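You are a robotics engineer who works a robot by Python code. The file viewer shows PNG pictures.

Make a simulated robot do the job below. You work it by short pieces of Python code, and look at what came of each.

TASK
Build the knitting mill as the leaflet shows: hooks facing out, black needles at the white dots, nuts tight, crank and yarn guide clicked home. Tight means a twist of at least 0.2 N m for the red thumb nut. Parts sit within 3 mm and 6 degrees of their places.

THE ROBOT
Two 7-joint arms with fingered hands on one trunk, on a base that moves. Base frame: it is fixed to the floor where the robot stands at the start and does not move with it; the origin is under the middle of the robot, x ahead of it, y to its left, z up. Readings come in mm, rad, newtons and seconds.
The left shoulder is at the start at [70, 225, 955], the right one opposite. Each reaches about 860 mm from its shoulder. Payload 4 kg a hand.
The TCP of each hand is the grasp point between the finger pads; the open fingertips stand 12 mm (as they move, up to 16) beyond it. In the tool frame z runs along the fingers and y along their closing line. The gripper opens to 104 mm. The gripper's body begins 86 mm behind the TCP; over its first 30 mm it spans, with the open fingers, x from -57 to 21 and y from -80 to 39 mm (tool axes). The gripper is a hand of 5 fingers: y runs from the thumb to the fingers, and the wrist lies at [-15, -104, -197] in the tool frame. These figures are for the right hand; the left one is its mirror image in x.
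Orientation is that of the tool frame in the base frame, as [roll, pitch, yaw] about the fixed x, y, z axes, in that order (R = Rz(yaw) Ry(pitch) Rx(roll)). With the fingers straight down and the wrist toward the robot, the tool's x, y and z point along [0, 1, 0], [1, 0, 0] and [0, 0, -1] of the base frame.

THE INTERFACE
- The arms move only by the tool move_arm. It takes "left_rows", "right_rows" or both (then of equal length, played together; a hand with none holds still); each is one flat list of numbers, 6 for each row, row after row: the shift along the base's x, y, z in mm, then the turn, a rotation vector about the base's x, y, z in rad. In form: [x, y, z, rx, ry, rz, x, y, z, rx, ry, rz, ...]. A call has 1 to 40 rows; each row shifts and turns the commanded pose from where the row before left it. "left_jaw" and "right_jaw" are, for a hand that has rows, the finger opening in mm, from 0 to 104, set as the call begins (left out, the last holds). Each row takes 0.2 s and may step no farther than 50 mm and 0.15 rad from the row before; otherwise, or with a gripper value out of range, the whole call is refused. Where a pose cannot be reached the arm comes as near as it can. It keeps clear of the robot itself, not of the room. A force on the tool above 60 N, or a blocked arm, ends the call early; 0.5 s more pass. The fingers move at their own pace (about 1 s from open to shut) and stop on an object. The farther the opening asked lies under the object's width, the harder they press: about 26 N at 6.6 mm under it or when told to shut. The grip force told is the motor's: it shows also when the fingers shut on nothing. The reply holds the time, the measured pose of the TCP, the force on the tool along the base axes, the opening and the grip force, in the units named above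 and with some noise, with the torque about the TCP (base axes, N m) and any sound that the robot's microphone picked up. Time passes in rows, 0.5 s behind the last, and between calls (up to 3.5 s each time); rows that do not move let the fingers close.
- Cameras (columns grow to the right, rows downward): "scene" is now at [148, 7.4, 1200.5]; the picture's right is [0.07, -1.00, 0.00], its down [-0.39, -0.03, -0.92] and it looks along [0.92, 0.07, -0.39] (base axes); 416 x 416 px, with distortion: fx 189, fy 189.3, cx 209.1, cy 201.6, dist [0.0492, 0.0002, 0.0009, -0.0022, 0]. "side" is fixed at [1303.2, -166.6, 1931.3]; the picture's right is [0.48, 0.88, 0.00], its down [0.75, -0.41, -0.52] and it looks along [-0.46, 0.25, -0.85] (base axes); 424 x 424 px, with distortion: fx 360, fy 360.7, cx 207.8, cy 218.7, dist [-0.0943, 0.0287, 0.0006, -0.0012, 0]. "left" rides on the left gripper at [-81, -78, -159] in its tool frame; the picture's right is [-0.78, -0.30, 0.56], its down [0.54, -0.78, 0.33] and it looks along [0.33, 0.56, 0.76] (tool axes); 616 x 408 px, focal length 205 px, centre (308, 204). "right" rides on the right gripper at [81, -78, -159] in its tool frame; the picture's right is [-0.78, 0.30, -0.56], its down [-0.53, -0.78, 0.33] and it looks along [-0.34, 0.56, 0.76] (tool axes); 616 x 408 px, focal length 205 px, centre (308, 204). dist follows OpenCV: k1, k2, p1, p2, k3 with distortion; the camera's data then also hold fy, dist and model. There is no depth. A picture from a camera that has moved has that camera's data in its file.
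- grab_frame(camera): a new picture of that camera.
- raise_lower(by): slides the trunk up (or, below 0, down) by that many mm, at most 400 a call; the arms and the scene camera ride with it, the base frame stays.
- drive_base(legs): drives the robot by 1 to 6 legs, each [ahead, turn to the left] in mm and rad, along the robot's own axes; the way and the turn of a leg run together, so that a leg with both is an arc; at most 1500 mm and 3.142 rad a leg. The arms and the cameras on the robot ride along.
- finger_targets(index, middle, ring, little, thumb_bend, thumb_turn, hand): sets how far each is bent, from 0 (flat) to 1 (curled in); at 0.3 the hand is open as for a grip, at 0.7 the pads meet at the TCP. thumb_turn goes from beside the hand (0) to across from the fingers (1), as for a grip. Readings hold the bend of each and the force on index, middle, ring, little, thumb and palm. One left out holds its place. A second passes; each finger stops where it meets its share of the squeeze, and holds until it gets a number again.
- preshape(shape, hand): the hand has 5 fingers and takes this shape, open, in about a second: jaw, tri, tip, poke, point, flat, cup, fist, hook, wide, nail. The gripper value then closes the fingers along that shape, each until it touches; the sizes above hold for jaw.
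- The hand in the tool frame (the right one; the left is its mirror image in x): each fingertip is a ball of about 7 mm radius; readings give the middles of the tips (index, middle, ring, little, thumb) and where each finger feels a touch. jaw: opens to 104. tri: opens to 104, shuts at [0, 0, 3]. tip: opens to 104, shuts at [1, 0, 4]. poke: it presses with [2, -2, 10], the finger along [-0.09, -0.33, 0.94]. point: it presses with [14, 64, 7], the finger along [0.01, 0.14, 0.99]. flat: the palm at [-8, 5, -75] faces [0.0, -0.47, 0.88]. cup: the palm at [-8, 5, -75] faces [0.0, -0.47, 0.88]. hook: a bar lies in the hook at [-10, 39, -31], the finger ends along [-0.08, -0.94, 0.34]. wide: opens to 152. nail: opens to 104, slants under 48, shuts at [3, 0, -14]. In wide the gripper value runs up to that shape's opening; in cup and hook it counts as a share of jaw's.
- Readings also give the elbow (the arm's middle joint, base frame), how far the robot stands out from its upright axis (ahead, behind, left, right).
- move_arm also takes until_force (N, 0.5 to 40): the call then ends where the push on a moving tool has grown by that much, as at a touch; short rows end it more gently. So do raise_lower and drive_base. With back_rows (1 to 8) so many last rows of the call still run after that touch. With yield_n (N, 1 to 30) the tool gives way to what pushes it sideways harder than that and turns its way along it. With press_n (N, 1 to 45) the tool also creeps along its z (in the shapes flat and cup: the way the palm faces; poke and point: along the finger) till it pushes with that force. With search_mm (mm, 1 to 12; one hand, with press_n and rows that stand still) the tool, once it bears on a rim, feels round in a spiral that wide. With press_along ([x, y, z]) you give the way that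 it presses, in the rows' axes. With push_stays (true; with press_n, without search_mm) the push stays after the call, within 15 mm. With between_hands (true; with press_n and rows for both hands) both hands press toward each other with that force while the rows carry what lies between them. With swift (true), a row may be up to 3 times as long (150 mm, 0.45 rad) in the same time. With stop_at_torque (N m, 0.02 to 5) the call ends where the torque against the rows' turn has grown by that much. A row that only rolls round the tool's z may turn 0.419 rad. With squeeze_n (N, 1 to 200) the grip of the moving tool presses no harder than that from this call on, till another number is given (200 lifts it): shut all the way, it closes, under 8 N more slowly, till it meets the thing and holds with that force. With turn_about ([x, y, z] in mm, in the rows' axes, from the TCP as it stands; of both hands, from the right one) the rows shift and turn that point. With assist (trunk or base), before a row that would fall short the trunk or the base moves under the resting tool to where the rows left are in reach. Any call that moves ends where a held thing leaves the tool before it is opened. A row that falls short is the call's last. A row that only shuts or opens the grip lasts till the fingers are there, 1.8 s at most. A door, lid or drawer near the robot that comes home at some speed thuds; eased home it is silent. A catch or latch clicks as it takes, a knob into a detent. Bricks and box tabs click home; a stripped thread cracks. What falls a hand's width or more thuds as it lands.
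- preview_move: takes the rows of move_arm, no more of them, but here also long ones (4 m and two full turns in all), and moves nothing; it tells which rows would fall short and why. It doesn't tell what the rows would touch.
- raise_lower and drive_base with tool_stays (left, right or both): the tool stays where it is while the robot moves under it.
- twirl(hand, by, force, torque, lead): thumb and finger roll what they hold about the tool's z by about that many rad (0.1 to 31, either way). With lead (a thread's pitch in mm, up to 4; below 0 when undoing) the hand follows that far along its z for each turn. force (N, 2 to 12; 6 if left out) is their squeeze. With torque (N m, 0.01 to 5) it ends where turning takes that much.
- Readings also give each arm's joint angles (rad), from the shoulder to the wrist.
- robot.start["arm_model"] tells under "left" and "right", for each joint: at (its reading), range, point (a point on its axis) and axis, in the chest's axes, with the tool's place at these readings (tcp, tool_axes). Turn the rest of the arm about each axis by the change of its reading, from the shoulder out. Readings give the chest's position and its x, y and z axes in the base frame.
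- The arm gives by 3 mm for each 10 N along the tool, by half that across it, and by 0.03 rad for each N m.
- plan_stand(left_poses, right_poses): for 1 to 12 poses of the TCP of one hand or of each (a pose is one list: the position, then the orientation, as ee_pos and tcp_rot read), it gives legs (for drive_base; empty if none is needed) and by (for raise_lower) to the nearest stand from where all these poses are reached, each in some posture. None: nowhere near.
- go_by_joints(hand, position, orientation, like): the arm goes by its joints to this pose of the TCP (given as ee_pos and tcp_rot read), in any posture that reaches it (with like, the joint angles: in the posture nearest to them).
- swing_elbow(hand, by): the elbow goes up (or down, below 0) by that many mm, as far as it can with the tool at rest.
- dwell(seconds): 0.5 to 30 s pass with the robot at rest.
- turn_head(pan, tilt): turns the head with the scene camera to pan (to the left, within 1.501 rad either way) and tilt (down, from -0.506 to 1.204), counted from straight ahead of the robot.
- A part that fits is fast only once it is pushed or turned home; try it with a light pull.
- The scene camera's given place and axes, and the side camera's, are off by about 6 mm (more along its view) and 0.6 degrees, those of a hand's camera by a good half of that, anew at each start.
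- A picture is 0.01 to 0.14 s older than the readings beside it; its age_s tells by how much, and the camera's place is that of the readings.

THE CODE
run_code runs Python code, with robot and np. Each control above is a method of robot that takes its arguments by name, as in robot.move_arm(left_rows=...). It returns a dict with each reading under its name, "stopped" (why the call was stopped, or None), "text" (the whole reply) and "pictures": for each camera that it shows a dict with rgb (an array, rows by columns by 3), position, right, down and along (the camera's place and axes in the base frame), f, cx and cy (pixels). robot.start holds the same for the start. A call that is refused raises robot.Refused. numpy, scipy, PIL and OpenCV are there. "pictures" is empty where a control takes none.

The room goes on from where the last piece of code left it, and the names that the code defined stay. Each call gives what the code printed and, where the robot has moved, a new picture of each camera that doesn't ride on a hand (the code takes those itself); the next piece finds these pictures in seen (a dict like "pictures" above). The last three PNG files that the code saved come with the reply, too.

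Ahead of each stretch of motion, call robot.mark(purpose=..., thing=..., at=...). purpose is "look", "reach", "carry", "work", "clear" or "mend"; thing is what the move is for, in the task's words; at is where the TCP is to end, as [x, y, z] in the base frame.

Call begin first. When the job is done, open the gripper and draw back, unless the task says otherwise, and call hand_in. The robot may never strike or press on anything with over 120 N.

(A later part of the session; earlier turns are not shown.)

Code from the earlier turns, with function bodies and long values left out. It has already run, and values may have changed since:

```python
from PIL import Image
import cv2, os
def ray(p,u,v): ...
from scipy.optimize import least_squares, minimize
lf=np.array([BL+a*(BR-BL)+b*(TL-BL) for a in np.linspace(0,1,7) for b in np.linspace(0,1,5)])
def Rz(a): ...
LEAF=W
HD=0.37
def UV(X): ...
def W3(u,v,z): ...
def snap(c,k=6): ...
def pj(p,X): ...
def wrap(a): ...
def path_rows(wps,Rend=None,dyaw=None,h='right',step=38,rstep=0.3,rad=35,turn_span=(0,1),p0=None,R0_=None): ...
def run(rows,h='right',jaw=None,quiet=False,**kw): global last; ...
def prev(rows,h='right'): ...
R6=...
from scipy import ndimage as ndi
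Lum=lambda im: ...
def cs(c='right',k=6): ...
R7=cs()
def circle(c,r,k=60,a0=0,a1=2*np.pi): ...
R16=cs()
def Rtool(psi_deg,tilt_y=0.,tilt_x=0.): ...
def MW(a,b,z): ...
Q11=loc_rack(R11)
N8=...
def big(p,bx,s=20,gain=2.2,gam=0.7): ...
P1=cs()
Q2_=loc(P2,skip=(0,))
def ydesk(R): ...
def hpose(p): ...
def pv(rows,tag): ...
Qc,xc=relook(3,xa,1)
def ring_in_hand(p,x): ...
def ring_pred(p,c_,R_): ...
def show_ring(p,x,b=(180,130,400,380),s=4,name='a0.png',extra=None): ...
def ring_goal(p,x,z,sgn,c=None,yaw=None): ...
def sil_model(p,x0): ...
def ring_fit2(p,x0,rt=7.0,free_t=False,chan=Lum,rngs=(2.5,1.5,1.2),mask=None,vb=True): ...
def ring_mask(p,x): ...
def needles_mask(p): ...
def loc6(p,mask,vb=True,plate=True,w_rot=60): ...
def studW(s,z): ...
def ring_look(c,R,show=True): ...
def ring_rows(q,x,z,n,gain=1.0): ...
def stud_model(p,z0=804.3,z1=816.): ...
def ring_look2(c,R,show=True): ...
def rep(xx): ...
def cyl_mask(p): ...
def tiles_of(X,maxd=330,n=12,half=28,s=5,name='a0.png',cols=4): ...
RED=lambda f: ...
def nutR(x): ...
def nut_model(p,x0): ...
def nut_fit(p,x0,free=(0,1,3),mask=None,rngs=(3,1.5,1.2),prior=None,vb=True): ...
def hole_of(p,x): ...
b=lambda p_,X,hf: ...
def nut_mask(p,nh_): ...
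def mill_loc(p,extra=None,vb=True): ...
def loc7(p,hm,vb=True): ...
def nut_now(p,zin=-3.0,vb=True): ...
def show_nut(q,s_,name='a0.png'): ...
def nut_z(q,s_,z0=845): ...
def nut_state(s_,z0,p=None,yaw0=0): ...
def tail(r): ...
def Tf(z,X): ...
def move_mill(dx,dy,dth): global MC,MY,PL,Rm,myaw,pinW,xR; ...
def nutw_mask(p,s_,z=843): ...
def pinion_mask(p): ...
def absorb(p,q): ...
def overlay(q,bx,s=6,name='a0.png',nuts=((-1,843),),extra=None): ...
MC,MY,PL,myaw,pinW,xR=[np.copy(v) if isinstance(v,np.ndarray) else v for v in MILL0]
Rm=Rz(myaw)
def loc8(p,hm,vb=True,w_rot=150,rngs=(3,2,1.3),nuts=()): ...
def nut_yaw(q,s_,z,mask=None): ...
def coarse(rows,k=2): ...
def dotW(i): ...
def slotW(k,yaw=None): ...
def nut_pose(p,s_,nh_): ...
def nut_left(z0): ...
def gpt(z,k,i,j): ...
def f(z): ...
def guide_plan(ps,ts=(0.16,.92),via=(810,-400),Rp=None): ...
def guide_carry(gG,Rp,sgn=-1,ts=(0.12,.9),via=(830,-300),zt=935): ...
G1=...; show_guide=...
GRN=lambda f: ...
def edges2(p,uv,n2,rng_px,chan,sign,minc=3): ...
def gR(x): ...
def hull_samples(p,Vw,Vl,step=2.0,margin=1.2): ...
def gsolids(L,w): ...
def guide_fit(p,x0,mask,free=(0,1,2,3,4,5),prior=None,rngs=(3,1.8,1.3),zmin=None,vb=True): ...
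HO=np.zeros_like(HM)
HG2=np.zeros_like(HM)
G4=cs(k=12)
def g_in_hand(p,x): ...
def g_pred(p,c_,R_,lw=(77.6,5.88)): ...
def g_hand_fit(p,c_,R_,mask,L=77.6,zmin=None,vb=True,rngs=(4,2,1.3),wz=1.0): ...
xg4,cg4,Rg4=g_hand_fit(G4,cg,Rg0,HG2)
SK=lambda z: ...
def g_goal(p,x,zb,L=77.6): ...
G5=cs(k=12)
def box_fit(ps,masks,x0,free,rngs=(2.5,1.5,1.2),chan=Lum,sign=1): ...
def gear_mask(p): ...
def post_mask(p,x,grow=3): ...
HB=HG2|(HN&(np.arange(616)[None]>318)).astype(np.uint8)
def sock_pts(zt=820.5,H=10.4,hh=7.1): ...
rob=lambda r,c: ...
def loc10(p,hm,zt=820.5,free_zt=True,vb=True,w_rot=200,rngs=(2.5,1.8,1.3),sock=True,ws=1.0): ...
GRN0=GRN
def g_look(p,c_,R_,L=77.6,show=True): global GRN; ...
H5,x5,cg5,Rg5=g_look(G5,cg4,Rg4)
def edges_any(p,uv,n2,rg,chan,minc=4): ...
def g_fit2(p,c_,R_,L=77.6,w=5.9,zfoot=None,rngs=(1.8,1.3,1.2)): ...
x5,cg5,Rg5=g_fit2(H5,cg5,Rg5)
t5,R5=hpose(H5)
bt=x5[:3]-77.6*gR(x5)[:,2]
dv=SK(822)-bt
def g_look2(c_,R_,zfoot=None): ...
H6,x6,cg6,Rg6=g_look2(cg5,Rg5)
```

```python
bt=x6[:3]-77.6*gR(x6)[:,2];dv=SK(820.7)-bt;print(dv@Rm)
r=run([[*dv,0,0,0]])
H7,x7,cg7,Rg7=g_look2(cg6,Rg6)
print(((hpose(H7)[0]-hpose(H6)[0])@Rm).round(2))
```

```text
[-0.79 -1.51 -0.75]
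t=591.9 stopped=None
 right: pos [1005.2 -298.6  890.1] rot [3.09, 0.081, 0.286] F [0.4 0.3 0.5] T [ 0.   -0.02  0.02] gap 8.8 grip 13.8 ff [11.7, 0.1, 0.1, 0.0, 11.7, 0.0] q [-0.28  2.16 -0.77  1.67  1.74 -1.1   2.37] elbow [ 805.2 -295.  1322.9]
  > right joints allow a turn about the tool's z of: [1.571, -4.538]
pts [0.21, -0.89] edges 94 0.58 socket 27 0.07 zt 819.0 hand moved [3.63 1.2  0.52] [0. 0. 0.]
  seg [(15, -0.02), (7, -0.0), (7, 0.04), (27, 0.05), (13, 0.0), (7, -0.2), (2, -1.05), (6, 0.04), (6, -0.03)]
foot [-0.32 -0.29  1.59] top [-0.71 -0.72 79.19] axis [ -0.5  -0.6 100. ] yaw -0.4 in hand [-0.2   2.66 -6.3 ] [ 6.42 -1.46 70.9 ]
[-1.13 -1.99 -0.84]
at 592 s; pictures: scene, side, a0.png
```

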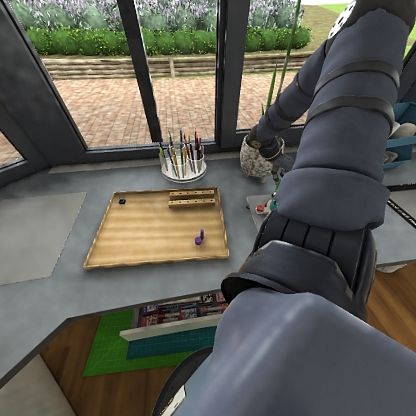

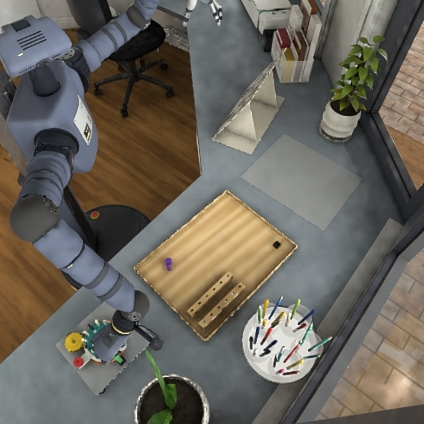

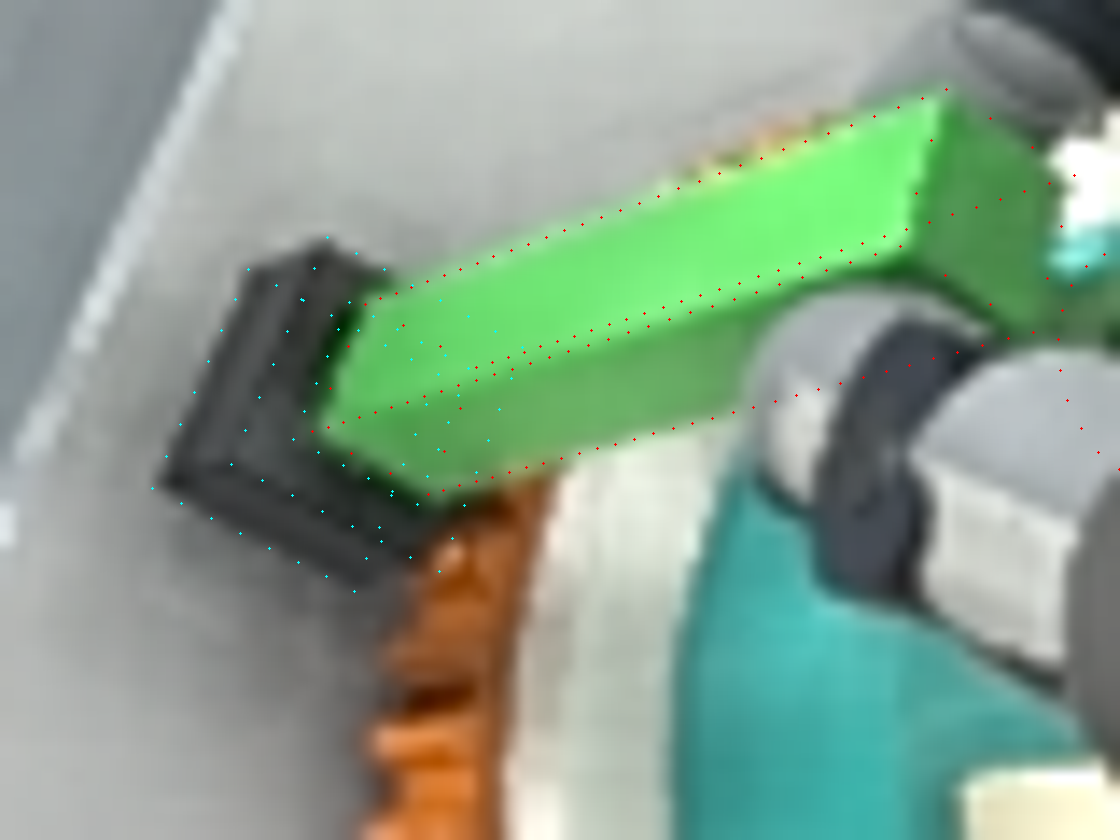

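```python
t7,R7_=hpose(H7);dv=Rm@np.array([0.15,0.15,-1.3])
robot.mark(purpose='carry',thing='green yarn guide',at=[float(v) for v in t7+[0,0,-16]])
r=run([[*dv,0,0,0]]+[[0,0,-1.5,0,0,0]]*11,until_force=4);tail(r)
print(r['right_fingertips'],r.get('right_touch'))
H8,x8,cg8,Rg8=g_look2(cg7,Rg7,zfoot=823)
```

```text
t=594.9 stopped=stopped in row 12 (right hand): the force on the tool changed by as much as was asked; the commanded pose now lies on the row's line, as far along as the tool got
 right: pos [1005.5 -297.6  874.9] rot [3.09, 0.081, 0.286] F [1.4 0.2 0.3] T [ 0.03 -0.01  0.02] gap 8.8 grip 13.8 ff [12.7, 0.0, 0.1, 0.0, 12.3, 0.0] q [-0.31  2.13 -0.75  1.66  1.71 -1.09  2.4 ] elbow [ 814.5 -290.5 1315.4]
  > right joints allow a turn about the tool's z of: [1.571, -6.283]
  > heard: snap
  > stopped in row 12 (right hand): the force on the tool changed by as much as was asked; the commanded pose now lies on the row's line, as far along as the tool got
stopped in row 12 (right hand): the force on the tool changed by as much as was asked; the commanded pose now lies on the row's line, as far along as the tool got | heard: snap | stopped in row 12 (right hand): the force on the tool changed by as much as was asked; the commanded pose now lies on the row's line, as far along as the tool got [1005.5, -297.6, 874.9] [1.4, 0.2, 0.3] [0.03, -0.01, 0.02] 8.8
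[[1.5, 11.6, 3.8], [-8.6, -3.7, -59.8], [-25.6, -3.2, -65.4], [-36.7, -5.3, -71.3], [1.7, -10.4, 2.6]] [[1.3, 7.7, 2.6], None, None, None, [0.9, -6.0, 2.6]]
pts [0.08, -1.23] edges 89 0.76 socket 28 0.05 zt 819.0 hand moved [ 0.91  1.8  -0.04] [0.   0.   0.01]
  seg [(14, 0.01), (7, -0.02), (7, -0.01), (24, -0.03), (9, 0.04), (7, 0.17), (3, -0.41)]
foot [  3.89   3.7  -12.23] top [ 0.07  0.28 65.2 ] axis [-4.9 -4.4 99.8] yaw -0.1 in hand [ 0.09  2.56 -6.28] [ 9.83 -4.9  70.34]
at 595 s; pictures: scene, side, a0.png
```

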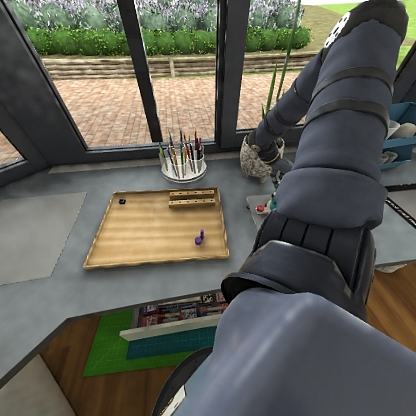

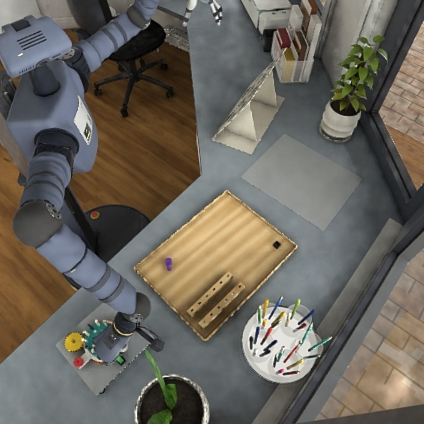

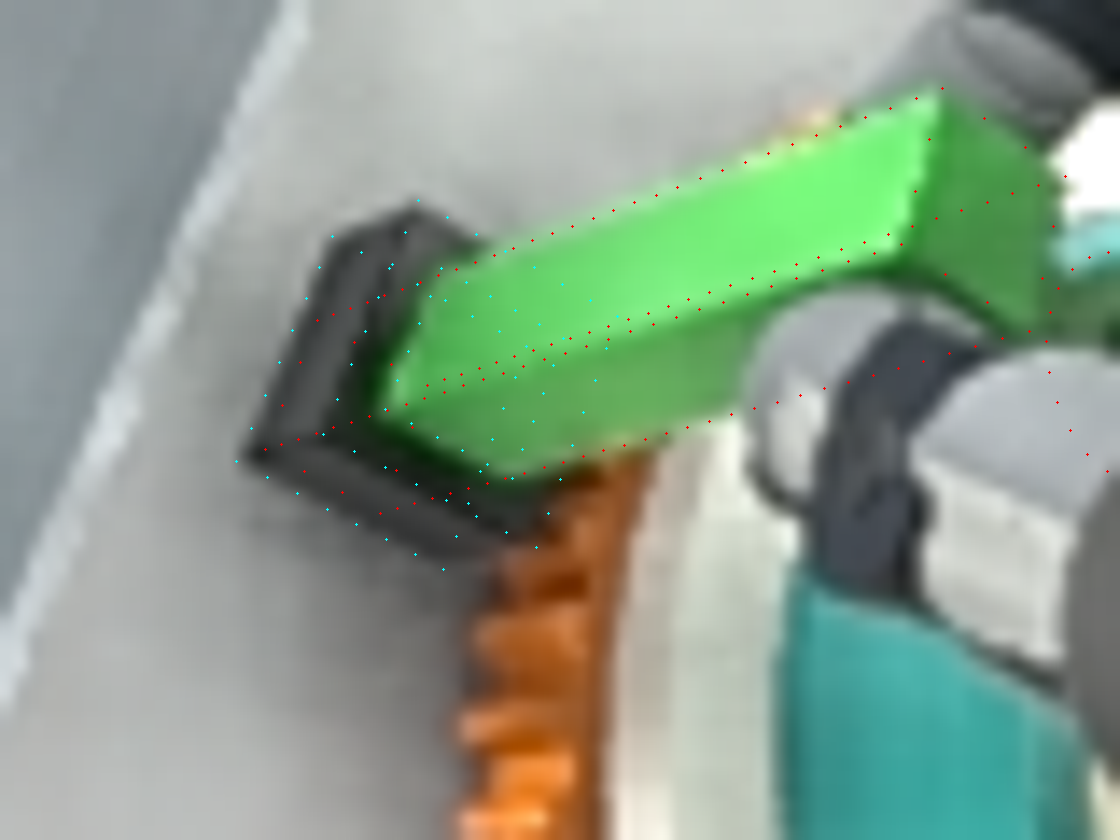

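```python
t8,R8_=hpose(H8)
robot.mark(purpose='work',thing='green yarn guide',at=[float(v) for v in t8])
r=run([[0,0,-0.8,0,0,0]]*6,until_force=8);tail(r)
H9,x9,cg9,Rg9=g_look2(cg7,Rg7,zfoot=823)
```

```text
t=596.9 stopped=stopped in row 6 (right hand): the force on the tool changed by as much as was asked; the commanded pose now lies on the row's line, as far along as the tool got
 right: pos [1005.8 -297.7  874.7] rot [3.088, 0.08, 0.285] F [1.2 0.2 3. ] T [ 0.02 -0.01 -0.02] gap 9.3 grip 13.5 ff [13.1, 0.0, 0.1, 0.0, 13.0, 0.1] q [-0.31  2.12 -0.75  1.65  1.71 -1.1   2.39] elbow [ 812.7 -293.3 1308.4]
  > right joints allow a turn about the tool's z of: [1.571, -6.283]
  > stopped in row 6 (right hand): the force on the tool changed by as much as was asked; the commanded pose now lies on the row's line, as far along as the tool got
stopped in row 6 (right hand): the force on the tool changed by as much as was asked; the commanded pose now lies on the row's line, as far along as the tool got | stopped in row 6 (right hand): the force on the tool changed by as much as was asked; the commanded pose now lies on the row's line, as far along as the tool got [1005.8, -297.7, 874.7] [1.2, 0.2, 3.0] [0.02, -0.01, -0.02] 9.3
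pts [0.02, -0.89] edges 89 0.85 socket 27 0.05 zt 819.0 hand moved [ 0.98  1.6  -0.13] [0.   0.   0.01]
  seg [(14, -0.01), (7, 0.01), (7, -0.05), (24, -0.02), (9, 0.01), (7, 0.16), (3, -0.4)]
foot [  3.11   2.72 -12.67] top [ 0.08  0.04 64.82] axis [-3.9 -3.5 99.9] yaw 0.1 in hand [-0.11  2.46 -6.3 ] [ 8.87 -4.3  70.48]
at 597 s; pictures: scene, side, a0.png
```

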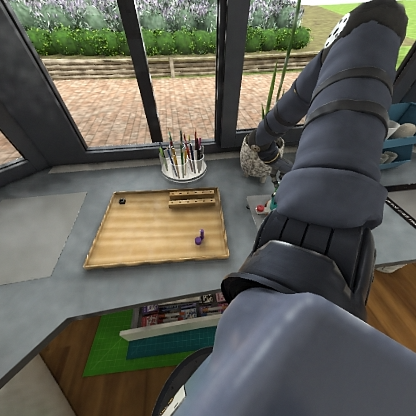

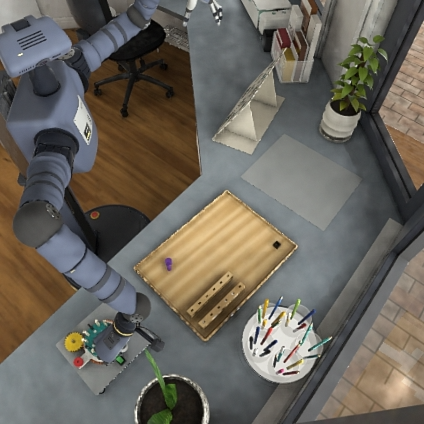

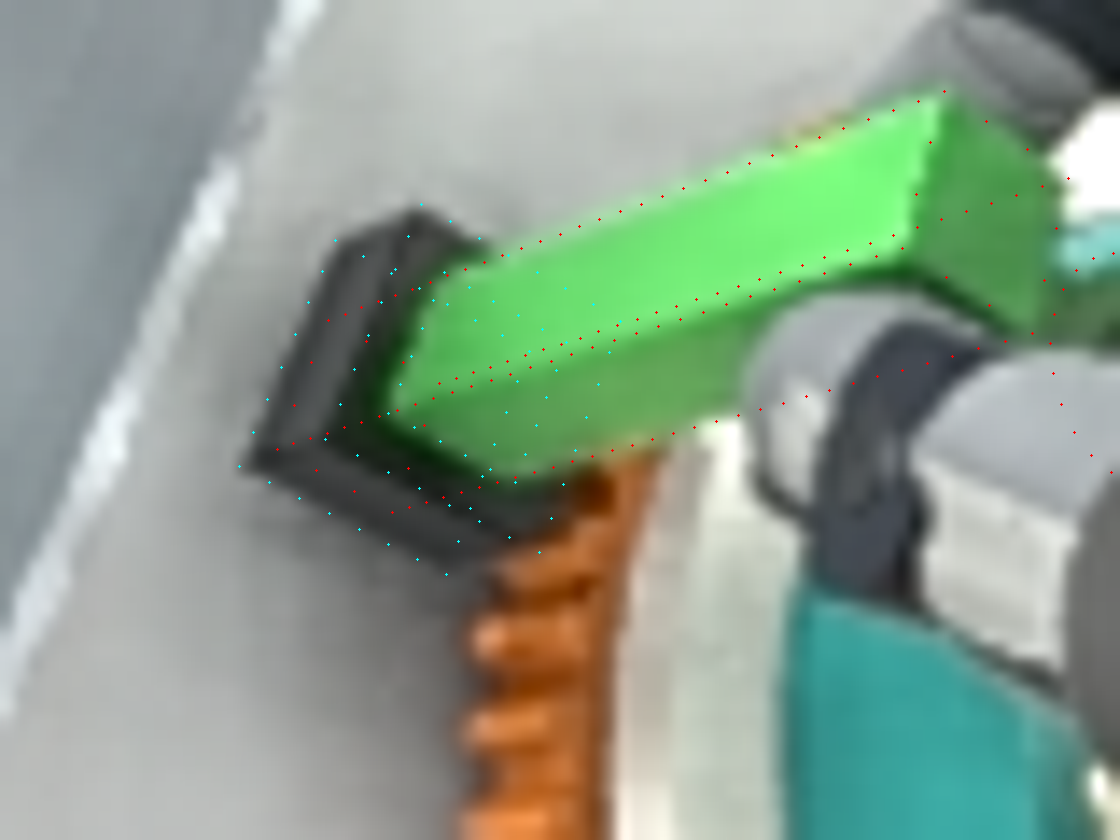

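```python
r=run([[0,0,0.7,0,0,0]]*7,until_force=6);tail(r)
H10,x10,cg10,Rg10=g_look2(cg7,Rg7,zfoot=823)
```

```text
t=598.5 stopped=None
 right: pos [1004.3 -299.3  877.8] rot [3.092, 0.083, 0.287] F [ 1.4  0.6 -3.7] T [0.03 0.03 0.01] gap 8.9 grip 13.6 ff [12.0, 0.0, 0.1, 0.0, 11.7, 0.0] q [-0.3   2.13 -0.76  1.66  1.71 -1.1   2.39] elbow [ 811.8 -296.1 1313.5]
  > right joints allow a turn about the tool's z of: [1.571, -6.283]
None | head pan, tilt: [-0.948, 0.801] [1004.3, -299.3, 877.8] [1.4, 0.6, -3.7] [0.03, 0.03, 0.01] 8.9
pts [0.06, -1.06] edges 89 0.82 socket 27 0.07 zt 819.0 hand moved [1.34 1.42 1.02] [0.   0.   0.01]
  seg [(14, -0.02), (7, -0.0), (7, 0.07), (23, -0.01), (10, 0.03), (7, 0.05), (3, -0.48)]
foot [  3.29   3.02 -11.73] top [ 0.69  0.69 65.79] axis [-3.4 -3.  99.9] yaw -0.2 in hand [ 0.51  1.81 -6.29] [ 9.21 -4.39 70.57]
at 598 s; pictures: scene, side, a0.png
```

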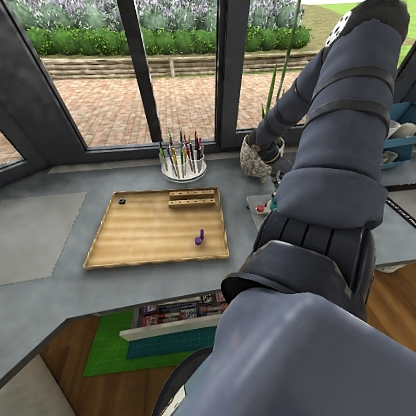

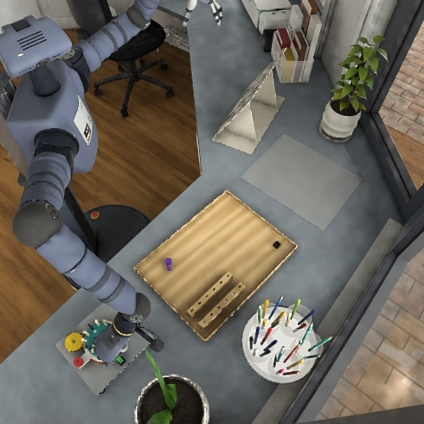

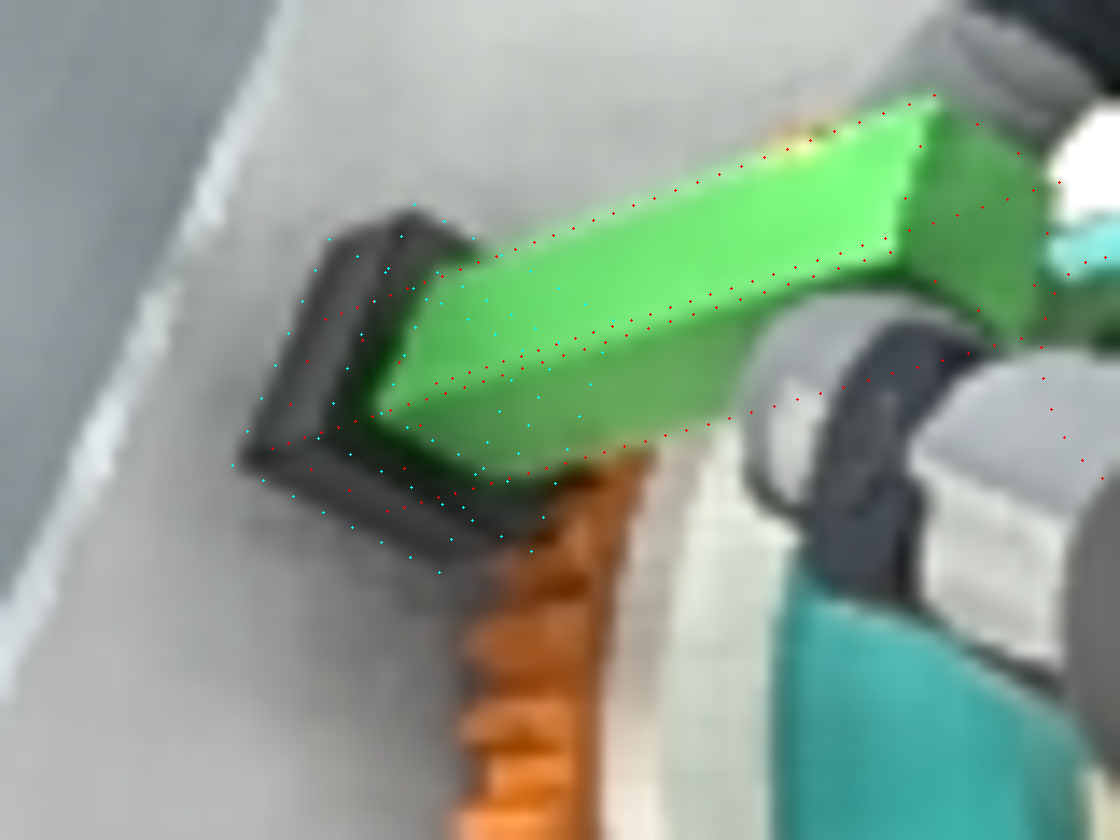

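```python
names=[k for k,v in globals().items() if isinstance(v,dict) and 'rgb' in v and v['rgb'].shape[1]==616 and 'f32' in v]
print(tiles_of(W3(707,-310,778),520,half=34,s=5,name='a0.png',n=12))
```

```text
['R16', 'N5', 'Q11', 'R7', 'R6', 'QZ', 'P17', 'Qc', 'Q2_', 'N8', 'P1', 'N10', 'N9', 'Qe']
at 598 s; pictures: a0.png
```

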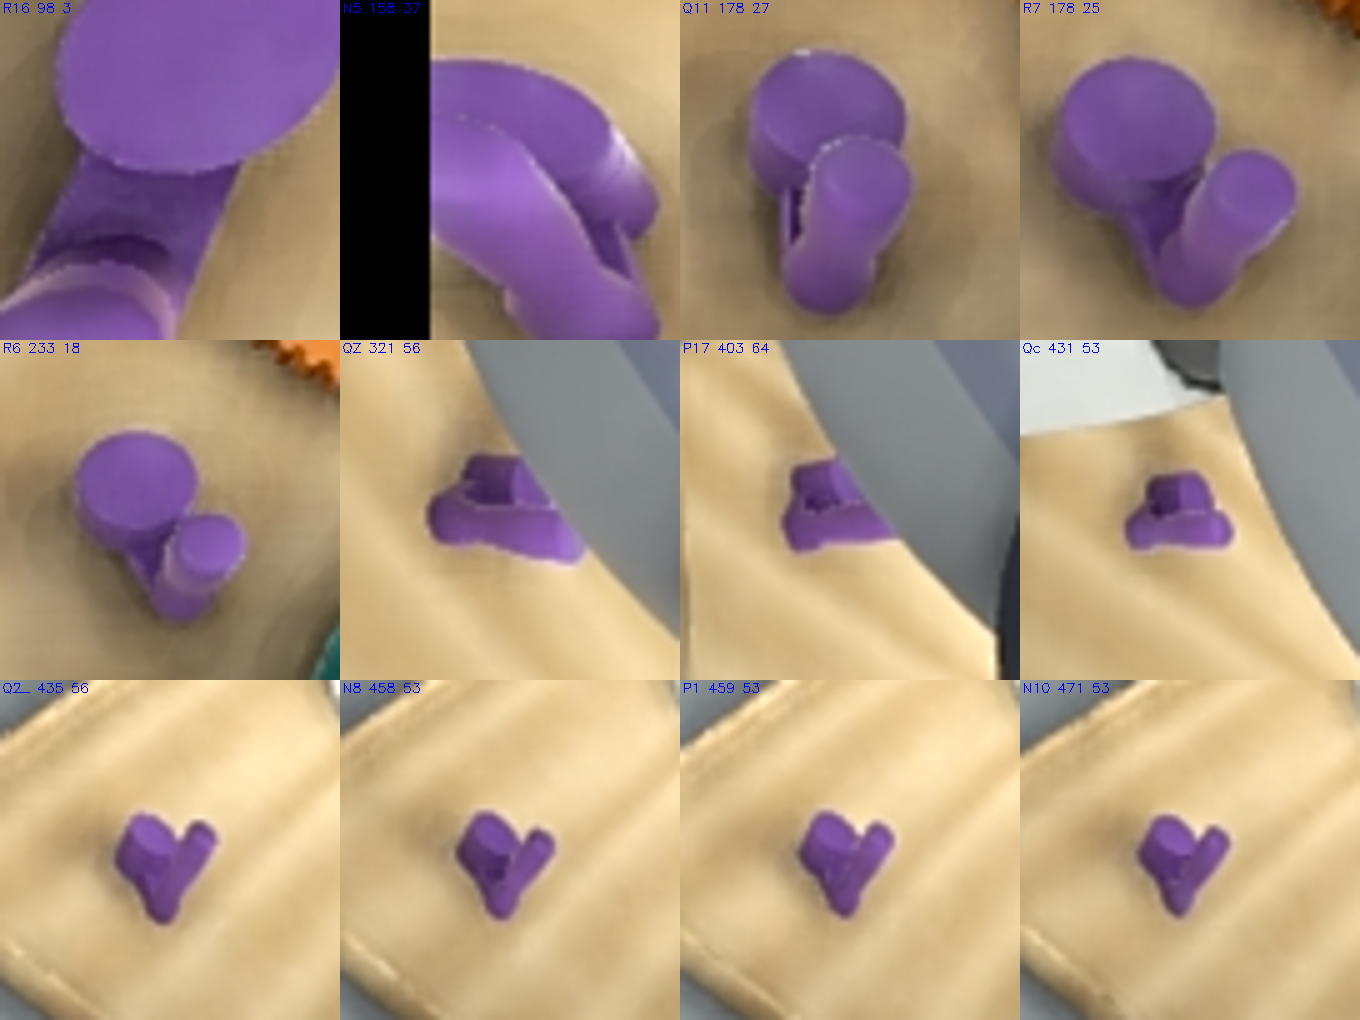

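```python
PUR=lambda f:f[...,2]-f[...,1]
# x: hub foot centre(3), yaw, tilt(2), r hub, h hub, arm length, r knob, h knob, arm half width, arm thickness, r end
def csolids(x):
    rh,hh,d,rk,hk,aw,at,re=x[6:14];cyl=lambda c,r_,z0,z1:np.vstack([circle([c,0,z],r_,28)[0] for z in(z0,z1)])
    return [cyl(0,rh,0,hh),cyl(d,rk,at,hk),np.array([[a,j*aw,z] for a in(0,d) for j in(-1,1) for z in(0,at)],float),cyl(d,re,0,at)]
def c_world(x): R=gR(x);return [x[:3]+V@R.T for V in csolids(x)]
def c_samples(p,x,mask,off=0):
    Ws=[W+off for W in c_world(x)];UVs=[pj(p,W) for W in Ws];hulls=[cv2.convexHull(u.astype(np.float32)) for u in UVs];S=[]
    for k,uv in enumerate(UVs):
        idx=cv2.convexHull(uv.astype(np.float32),returnPoints=False).ravel();c=uv[idx].mean(0)
        for i,j in zip(idx,np.roll(idx,-1)):
            d=uv[j]-uv[i];l=np.linalg.norm(d)
            if l<1e-3: continue
            n=np.array([-d[1],d[0]])/l;n*=np.sign(n@(uv[i]-c));m=max(1,int(l/2))
            for s_ in (np.arange(m)+.5)/m:
                u=uv[i]+s_*d
                if not(3<u[0]<612 and 3<u[1]<404) or (mask is not None and mask[int(round(u[1])),int(round(u[0]))]): continue
                if any(cv2.pointPolygonTest(hulls[o],(float(u[0]),float(u[1])),True)>-1.0 for o in range(4) if o!=k): continue
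                S.append((k,i,j,s_,u,n))
    return S
def c_fit(ps,x0,free,masks=None,cam=False,prior=None,rngs=(3,2,1.3),chan=None,sign=-1,vb=True,ks=(0,1,2,3)):
    x=np.array(x0,float);free=list(free);nc=3*len(ps) if cam else 0;offs=np.zeros((len(ps),3));masks=masks or [None]*len(ps);chan=chan or PUR
    for rg in rngs:
        D=[]
        for p,m,o in zip(ps,masks,offs):
            S=[s_ for s_ in c_samples(p,x,m,o) if s_[0] in ks];E=edges2(p,np.array([s_[4] for s_ in S]),np.array([s_[5] for s_ in S]),rg,chan,sign,3);base=np.cumsum([0]+[len(V) for V in csolids(x)])
            D.append((p,np.array([base[S[e[0]][0]]+S[e[0]][1] for e in E]),np.array([base[S[e[0]][0]]+S[e[0]][2] for e in E]),np.array([S[e[0]][3] for e in E])[:,None],np.array([e[1] for e in E]),np.array([e[2] for e in E])))
        def f(z,raw=False):
            y=x.copy();y[free]=z[:len(free)];W=np.vstack(c_world(y));O=z[len(free):].reshape(-1,3) if cam else offs
            r_=np.concatenate([np.sum((pj(p,W[I]*(1-s_)+W[J]*s_+o)-U)*N,1) for (p,I,J,s_,U,N),o in zip(D,O)])
            if raw: return r_
            return np.concatenate([rob(r_,max(.25,rg*.15)),z[len(free):]*.5]+([prior(y)] if prior else []))
        o=least_squares(f,np.concatenate([x[free],offs.ravel()[:nc]]),x_scale='jac');r_=f(o.x,True);x[free]=o.x[:len(free)]
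        if cam: offs=o.x[len(free):].reshape(-1,3)
    if vb: print('  n',[len(d[1]) for d in D],'med',np.median(abs(r_)).round(2),offs.round(1).tolist() if cam else '')
    return x
def show_crank(p,x,bx,s=8,name=None,extra=None,gain=1.2):
    im=big(p,bx,s,gain=gain,gam=.85).copy();P_=lambda X:(pj(p,X)-bx[:2]+.5)*s-.5
    for u,v in P_(np.vstack(c_world(x))): cv2.circle(im,(int(u),int(v)),1,(255,255,0),-1)
    if extra is not None:
        for u,v in P_(extra): cv2.circle(im,(int(u),int(v)),1,(0,255,255),-1)
    if name: Image.fromarray(im).save(name)
    return im
xc=np.array([*W3(698,-302,756.4),HD+np.radians(-43),0,0,11,17,25,6,44,6,5,7])
VW=[Q11,R7,R6,Qc,Q2_,N8,P1]
xc=c_fit(VW,xc,[0,1,3,6,7,8,9,10,11,12,13],cam=True,rngs=(5,3,2,1.3));print(UV(xc[:3]),np.degrees(xc[3]-HD),xc[6:].round(2))
Image.fromarray(np.hstack([show_crank(p_,xc,b(p_,W3(707,-310,778),34),6) for p_ in (Q11,R7,N8)])).save('a0.png')
```

```text
Traceback (most recent call last):
  File "code294", line 47, in <module>
    xc=c_fit(VW,xc,[0,1,3,6,7,8,9,10,11,12,13],cam=True,rngs=(5,3,2,1.3));print(UV(xc[:3]),np.degrees(xc[3]-HD),xc[6:].round(2))
  File "code294", line 34, in c_fit
    o=least_squares(f,np.concatenate([x[free],offs.ravel()[:nc]]),x_scale='jac');r_=f(o.x,True);x[free]=o.x[:len(free)]
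  File "code294", line 31, in f
    r_=np.concatenate([np.sum((pj(p,W[I]*(1-s_)+W[J]*s_+o)-U)*N,1) for (p,I,J,s_,U,N),o in zip(D,O)])
                                    ~^^^
IndexError: arrays used as indices must be of integer (or boolean) type
at 598 s; pictures: none, as the robot has not moved
```

```python
xc=np.array([*W3(698,-302,756.4),HD+np.radians(-43),0,0,11,17,25,6,44,6,5,7])
T=[show_crank(p_,xc,b(p_,W3(707,-310,778),34),5) for p_ in (Q11,R7,R6,Qc,Q2_,N8,P1,R16)]
Image.fromarray(np.vstack([np.hstack(T[:4]),np.hstack(T[4:])])).save('a0.png')
```

```text
at 598 s; pictures: a0.png
```

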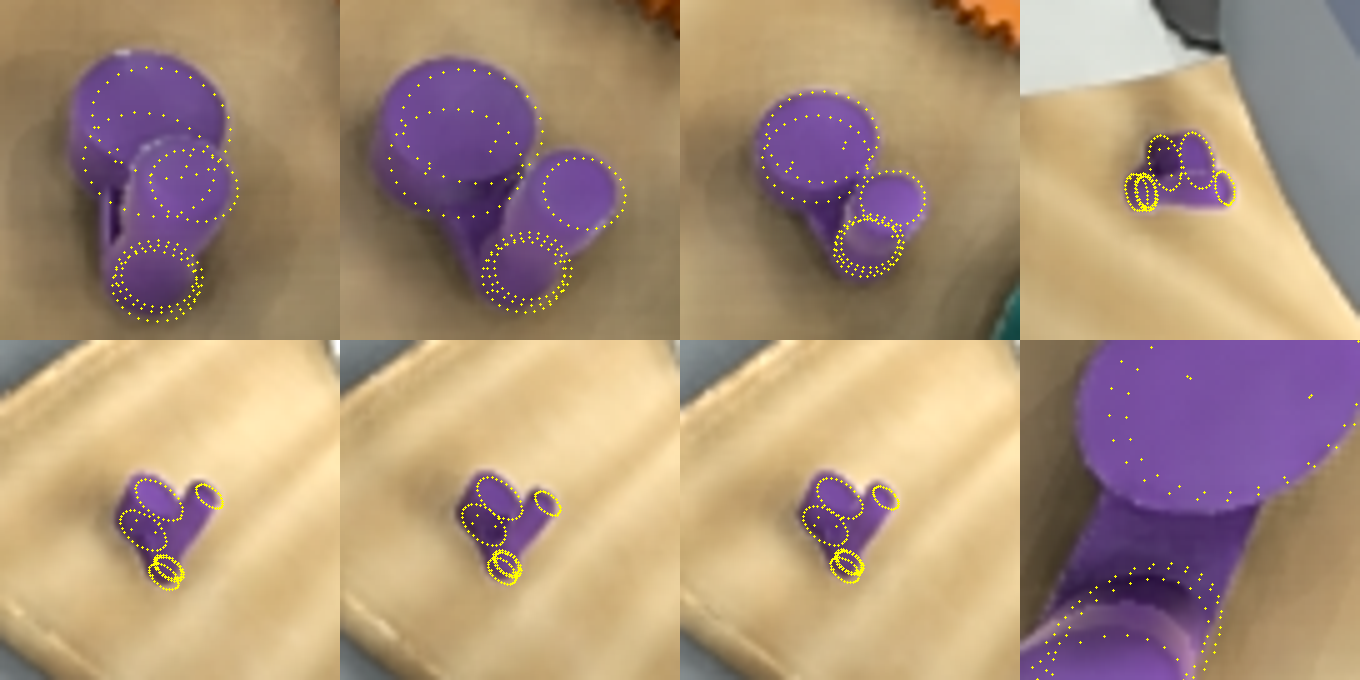

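```python
x00=xc.copy()
xc=c_fit(VW,x00,[0,1,3,6,7,8,9,10,11,12,13],cam=True,rngs=(3,2,1.5,1.3),prior=lambda y:(y-x00)[6:]*np.array([.1,.1,.1,.1,.1,.5,.7,.5]));print(UV(xc[:3]),np.degrees(xc[3]-HD),xc[6:].round(2))
Image.fromarray(np.hstack([show_crank(p_,xc,b(p_,W3(707,-310,778),34),6) for p_ in (Q11,R7,N8)])).save('a0.png')
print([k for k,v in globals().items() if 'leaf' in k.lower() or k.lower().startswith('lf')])
sd3=snap('side',8);sc3=snap('scene',8)
import os;print([f for f in os.listdir('.') if f.endswith('.png')])
```

```text
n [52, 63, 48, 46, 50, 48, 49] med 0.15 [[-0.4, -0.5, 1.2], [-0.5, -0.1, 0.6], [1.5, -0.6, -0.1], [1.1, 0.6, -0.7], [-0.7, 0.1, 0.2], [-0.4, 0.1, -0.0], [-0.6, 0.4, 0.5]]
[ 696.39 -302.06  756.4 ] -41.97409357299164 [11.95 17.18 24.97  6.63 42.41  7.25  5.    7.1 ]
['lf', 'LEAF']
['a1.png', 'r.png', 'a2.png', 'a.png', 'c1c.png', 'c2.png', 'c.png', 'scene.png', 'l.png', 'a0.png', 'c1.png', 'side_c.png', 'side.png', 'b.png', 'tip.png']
at 598 s; pictures: a0.png
```

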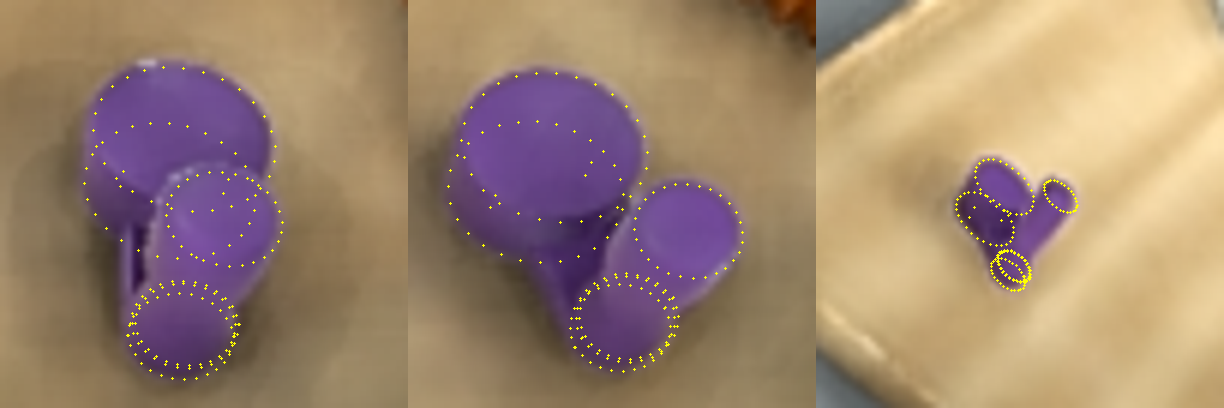

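```python
print(type(lf),getattr(lf,'shape',None),type(LEAF),getattr(LEAF,'shape',None), LEAF if np.size(LEAF)<20 else '')
big_=[(k,v.shape) for k,v in globals().items() if isinstance(v,np.ndarray) and v.ndim==3 and v.shape[0]>150];print(big_)
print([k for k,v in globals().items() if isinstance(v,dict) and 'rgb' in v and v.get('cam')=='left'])
```

```text
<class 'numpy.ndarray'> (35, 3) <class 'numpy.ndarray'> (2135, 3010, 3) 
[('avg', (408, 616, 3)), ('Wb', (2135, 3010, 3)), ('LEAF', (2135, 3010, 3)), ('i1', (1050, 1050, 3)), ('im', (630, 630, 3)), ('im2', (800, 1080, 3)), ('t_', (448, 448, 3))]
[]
at 598 s; pictures: none, as the robot has not moved
```

View /tmp

```text
4.0K	/tmp
```

```python
im=Image.fromarray(np.clip(LEAF,0,255).astype(np.uint8));im.resize((1505,1067),Image.LANCZOS).save('a0.png')
```

```text
at 598 s; pictures: a0.png
```

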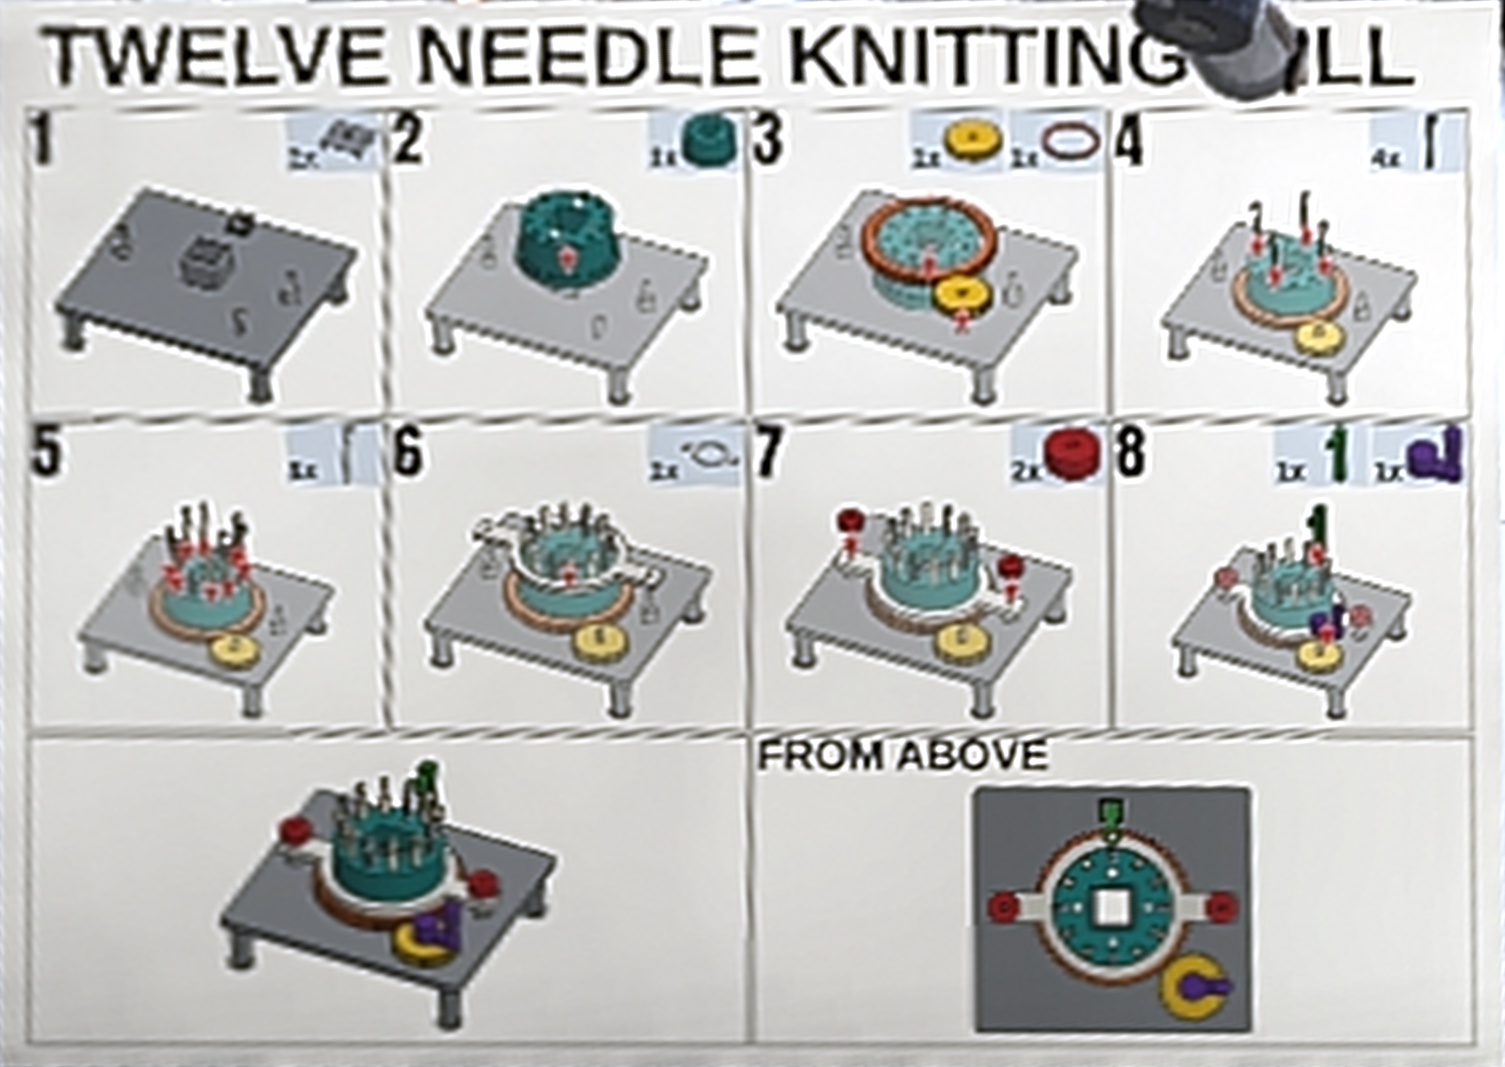

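```python
t1_,R1_=hpose(G1)
for nm_,u,xx_ in (('middle DIP disc',(330.1,237.6),-2.5),('its lowest rim',(325.8,238.5),-4),('index PIP',(330,203),6)):
    o,d=ray(G1,*u);o=(o-t1_)@R1_;d=d@R1_;print(nm_,(o+d*(xx_-o[0])/d[0]).round(1))
t10,R10=hpose(H10);caz=np.degrees(xc[3]-HD);psC=caz+95;RpC=Rtool(psC);gC=xc[:3]+[0,0,12]-RpC@np.array([0.4,0,3.8]);hvC=gC+[0,0,36]
DRC=Rz(myaw-np.pi/2-xc[3]);R1=DRC@RpC;hvP=np.array([*pinW[:2],831.8+9])+DRC@(gC-xc[:3]);print(psC,ydesk(R1),gC,hvP)
cands={}
for ts in ((0.1,.9),(0.1,.7),(0.25,.92)):
    r1=path_rows([t10+[0,0,55],W3(790,-500,935),hvC+[0,0,50],hvC],RpC,p0=t10,R0_=R10,rad=25,turn_span=ts,dyaw=np.radians(psC+94));cands[ts]=r1
    r2=path_rows([gC+[0,0,70],MW(-95,40,875),[hvP[0],hvP[1],878],hvP],R1,p0=gC,R0_=RpC,rad=25,turn_span=(0.1,.7))
    pv(r1,f'{ts} a');pv(coarse(r1,2)+[[0,0,-36,0,0,0]]+r2+[[0,0,-24,0,0,0]],'   b')
```

```text
middle DIP disc [ -2.5  -0.5 -33.3]
its lowest rim [ -4.    1.4 -25.1]
index PIP [  6.   30.9 -31.4]
53.02590642700836 1.9660989608809072 [758.87 -29.9  772.2 ] [ 888.91 -407.19  856.6 ]
(0.1, 0.9) a 23 every row is in reach
   b 28 right hand would fall short: row 18, 19, 20, 21 (row 18: joint 4 at its end (1 is at the shoulder); short by 12.0 mm and 0.035 rad
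(0.1, 0.7) a 25 every row is in reach
   b 29 right hand would fall short: row 19, 20, 21 (row 19: joint 4 at its end (1 is at the shoulder); short by 13.0 mm and 0.035 rad; an
(0.25, 0.92) a 25 every row is in reach
   b 29 right hand would fall short: row 19, 20, 21, 22 (row 19: joint 4 at its end (1 is at the shoulder); short by 10.0 mm and 0.035 rad
at 598 s; pictures: scene, side
```

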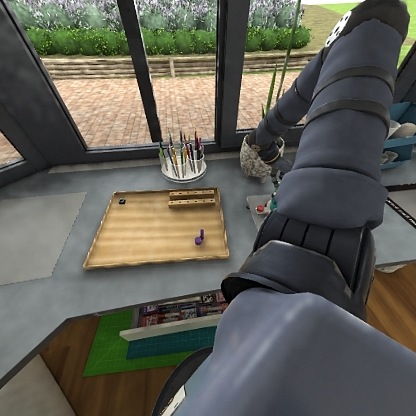

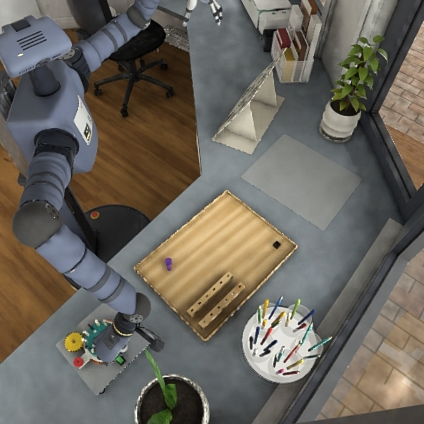

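```python
r1=cands[(0.1,.9)]
for via,zt in (((-60,60),925),((-40,60),928)):
  for ts in ((0.1,.7),(0.4,.85),(0.55,.88)):
    r2=path_rows([gC+[0,0,110],MW(*via,zt),[hvP[0],hvP[1],zt],hvP],R1,p0=gC,R0_=RpC,rad=25,turn_span=ts)
    pv(coarse(r1,2)+[[0,0,-36,0,0,0]]+r2+[[0,0,-24,0,0,0]],f'{via} {ts} {len(r2)}')
```

```text
(-60, 60) (0.1, 0.7) 16 30 right hand would fall short: row 18, 19, 20, 21, 22, 23, 24, 25, 26, 27 (row 18: joint 4 at its end (1 is at the shoulder); short 
(-60, 60) (0.4, 0.85) 16 30 every row is in reach
(-60, 60) (0.55, 0.88) 18 32 every row is in reach
(-40, 60) (0.1, 0.7) 17 31 right hand would fall short: row 18, 19, 25, 26, 27, 28 (row 18: joint 4 at its end (1 is at the shoulder); short by 12.0 mm and 0
(-40, 60) (0.4, 0.85) 17 31 every row is in reach
(-40, 60) (0.55, 0.88) 18 32 every row is in reach
at 598 s; pictures: scene, side
```

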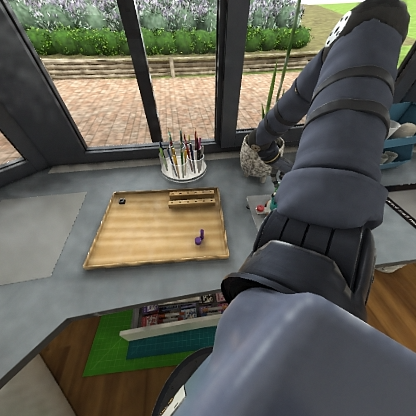

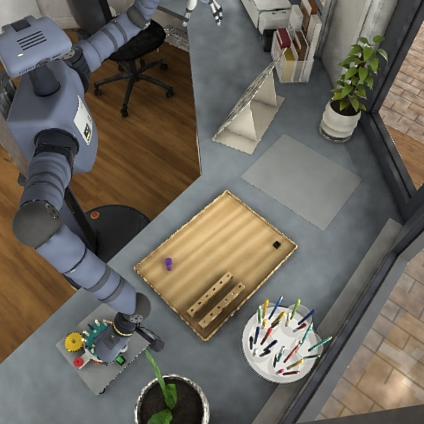

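```python
rows=[[0,0,0,0,0,0]]+r1
if prev(rows):
    robot.mark(purpose='reach',thing='purple crank',at=[float(v) for v in gC])
    r=run(rows,jaw=36);print(r['right_fingertips'])
    C1=cs(k=10);tc1,Rc1=hpose(C1)
    xc1=c_fit([C1],xc,[0,1,3],masks=[HO],rngs=(4,2,1.3));print(UV(xc1[:3]),np.degrees(xc1[3]-HD),UV(tc1),ydesk(Rc1))
    show_crank(C1,xc1,(220,190,350,300),8,'a0.png')
```

```text
24 rows: every row is in reach
t=604.8 stopped=None
 right: pos [757.1 -33.2 808.6] rot [-3.139, 0.006, 2.858] F [-0.8 -0.1 -0.1] T [ 0.   -0.01 -0.03] gap 37.3 grip 0.0 ff [0.0, 0.0, 0.1, 0.0, 0.0, 0.0] q [-0.3   1.84 -0.56  2.34  0.07 -0.55  1.65] elbow [ 832.8 -330.1 1233. ]
  > right joints allow a turn about the tool's z of: [1.396, -5.411]
[[1.4, 25.2, 4.0], [-9.5, -3.7, -47.1], [-25.3, -6.6, -56.1], [-35.6, -7.7, -62.1], [0.1, -25.9, 3.0]]
  n [43] med 0.17 
[ 696.79 -302.51  756.4 ] -42.29298841382446 [ 692.35 -304.44  809.85] 52.42416640950642
at 605 s; pictures: scene, side, a0.png
```

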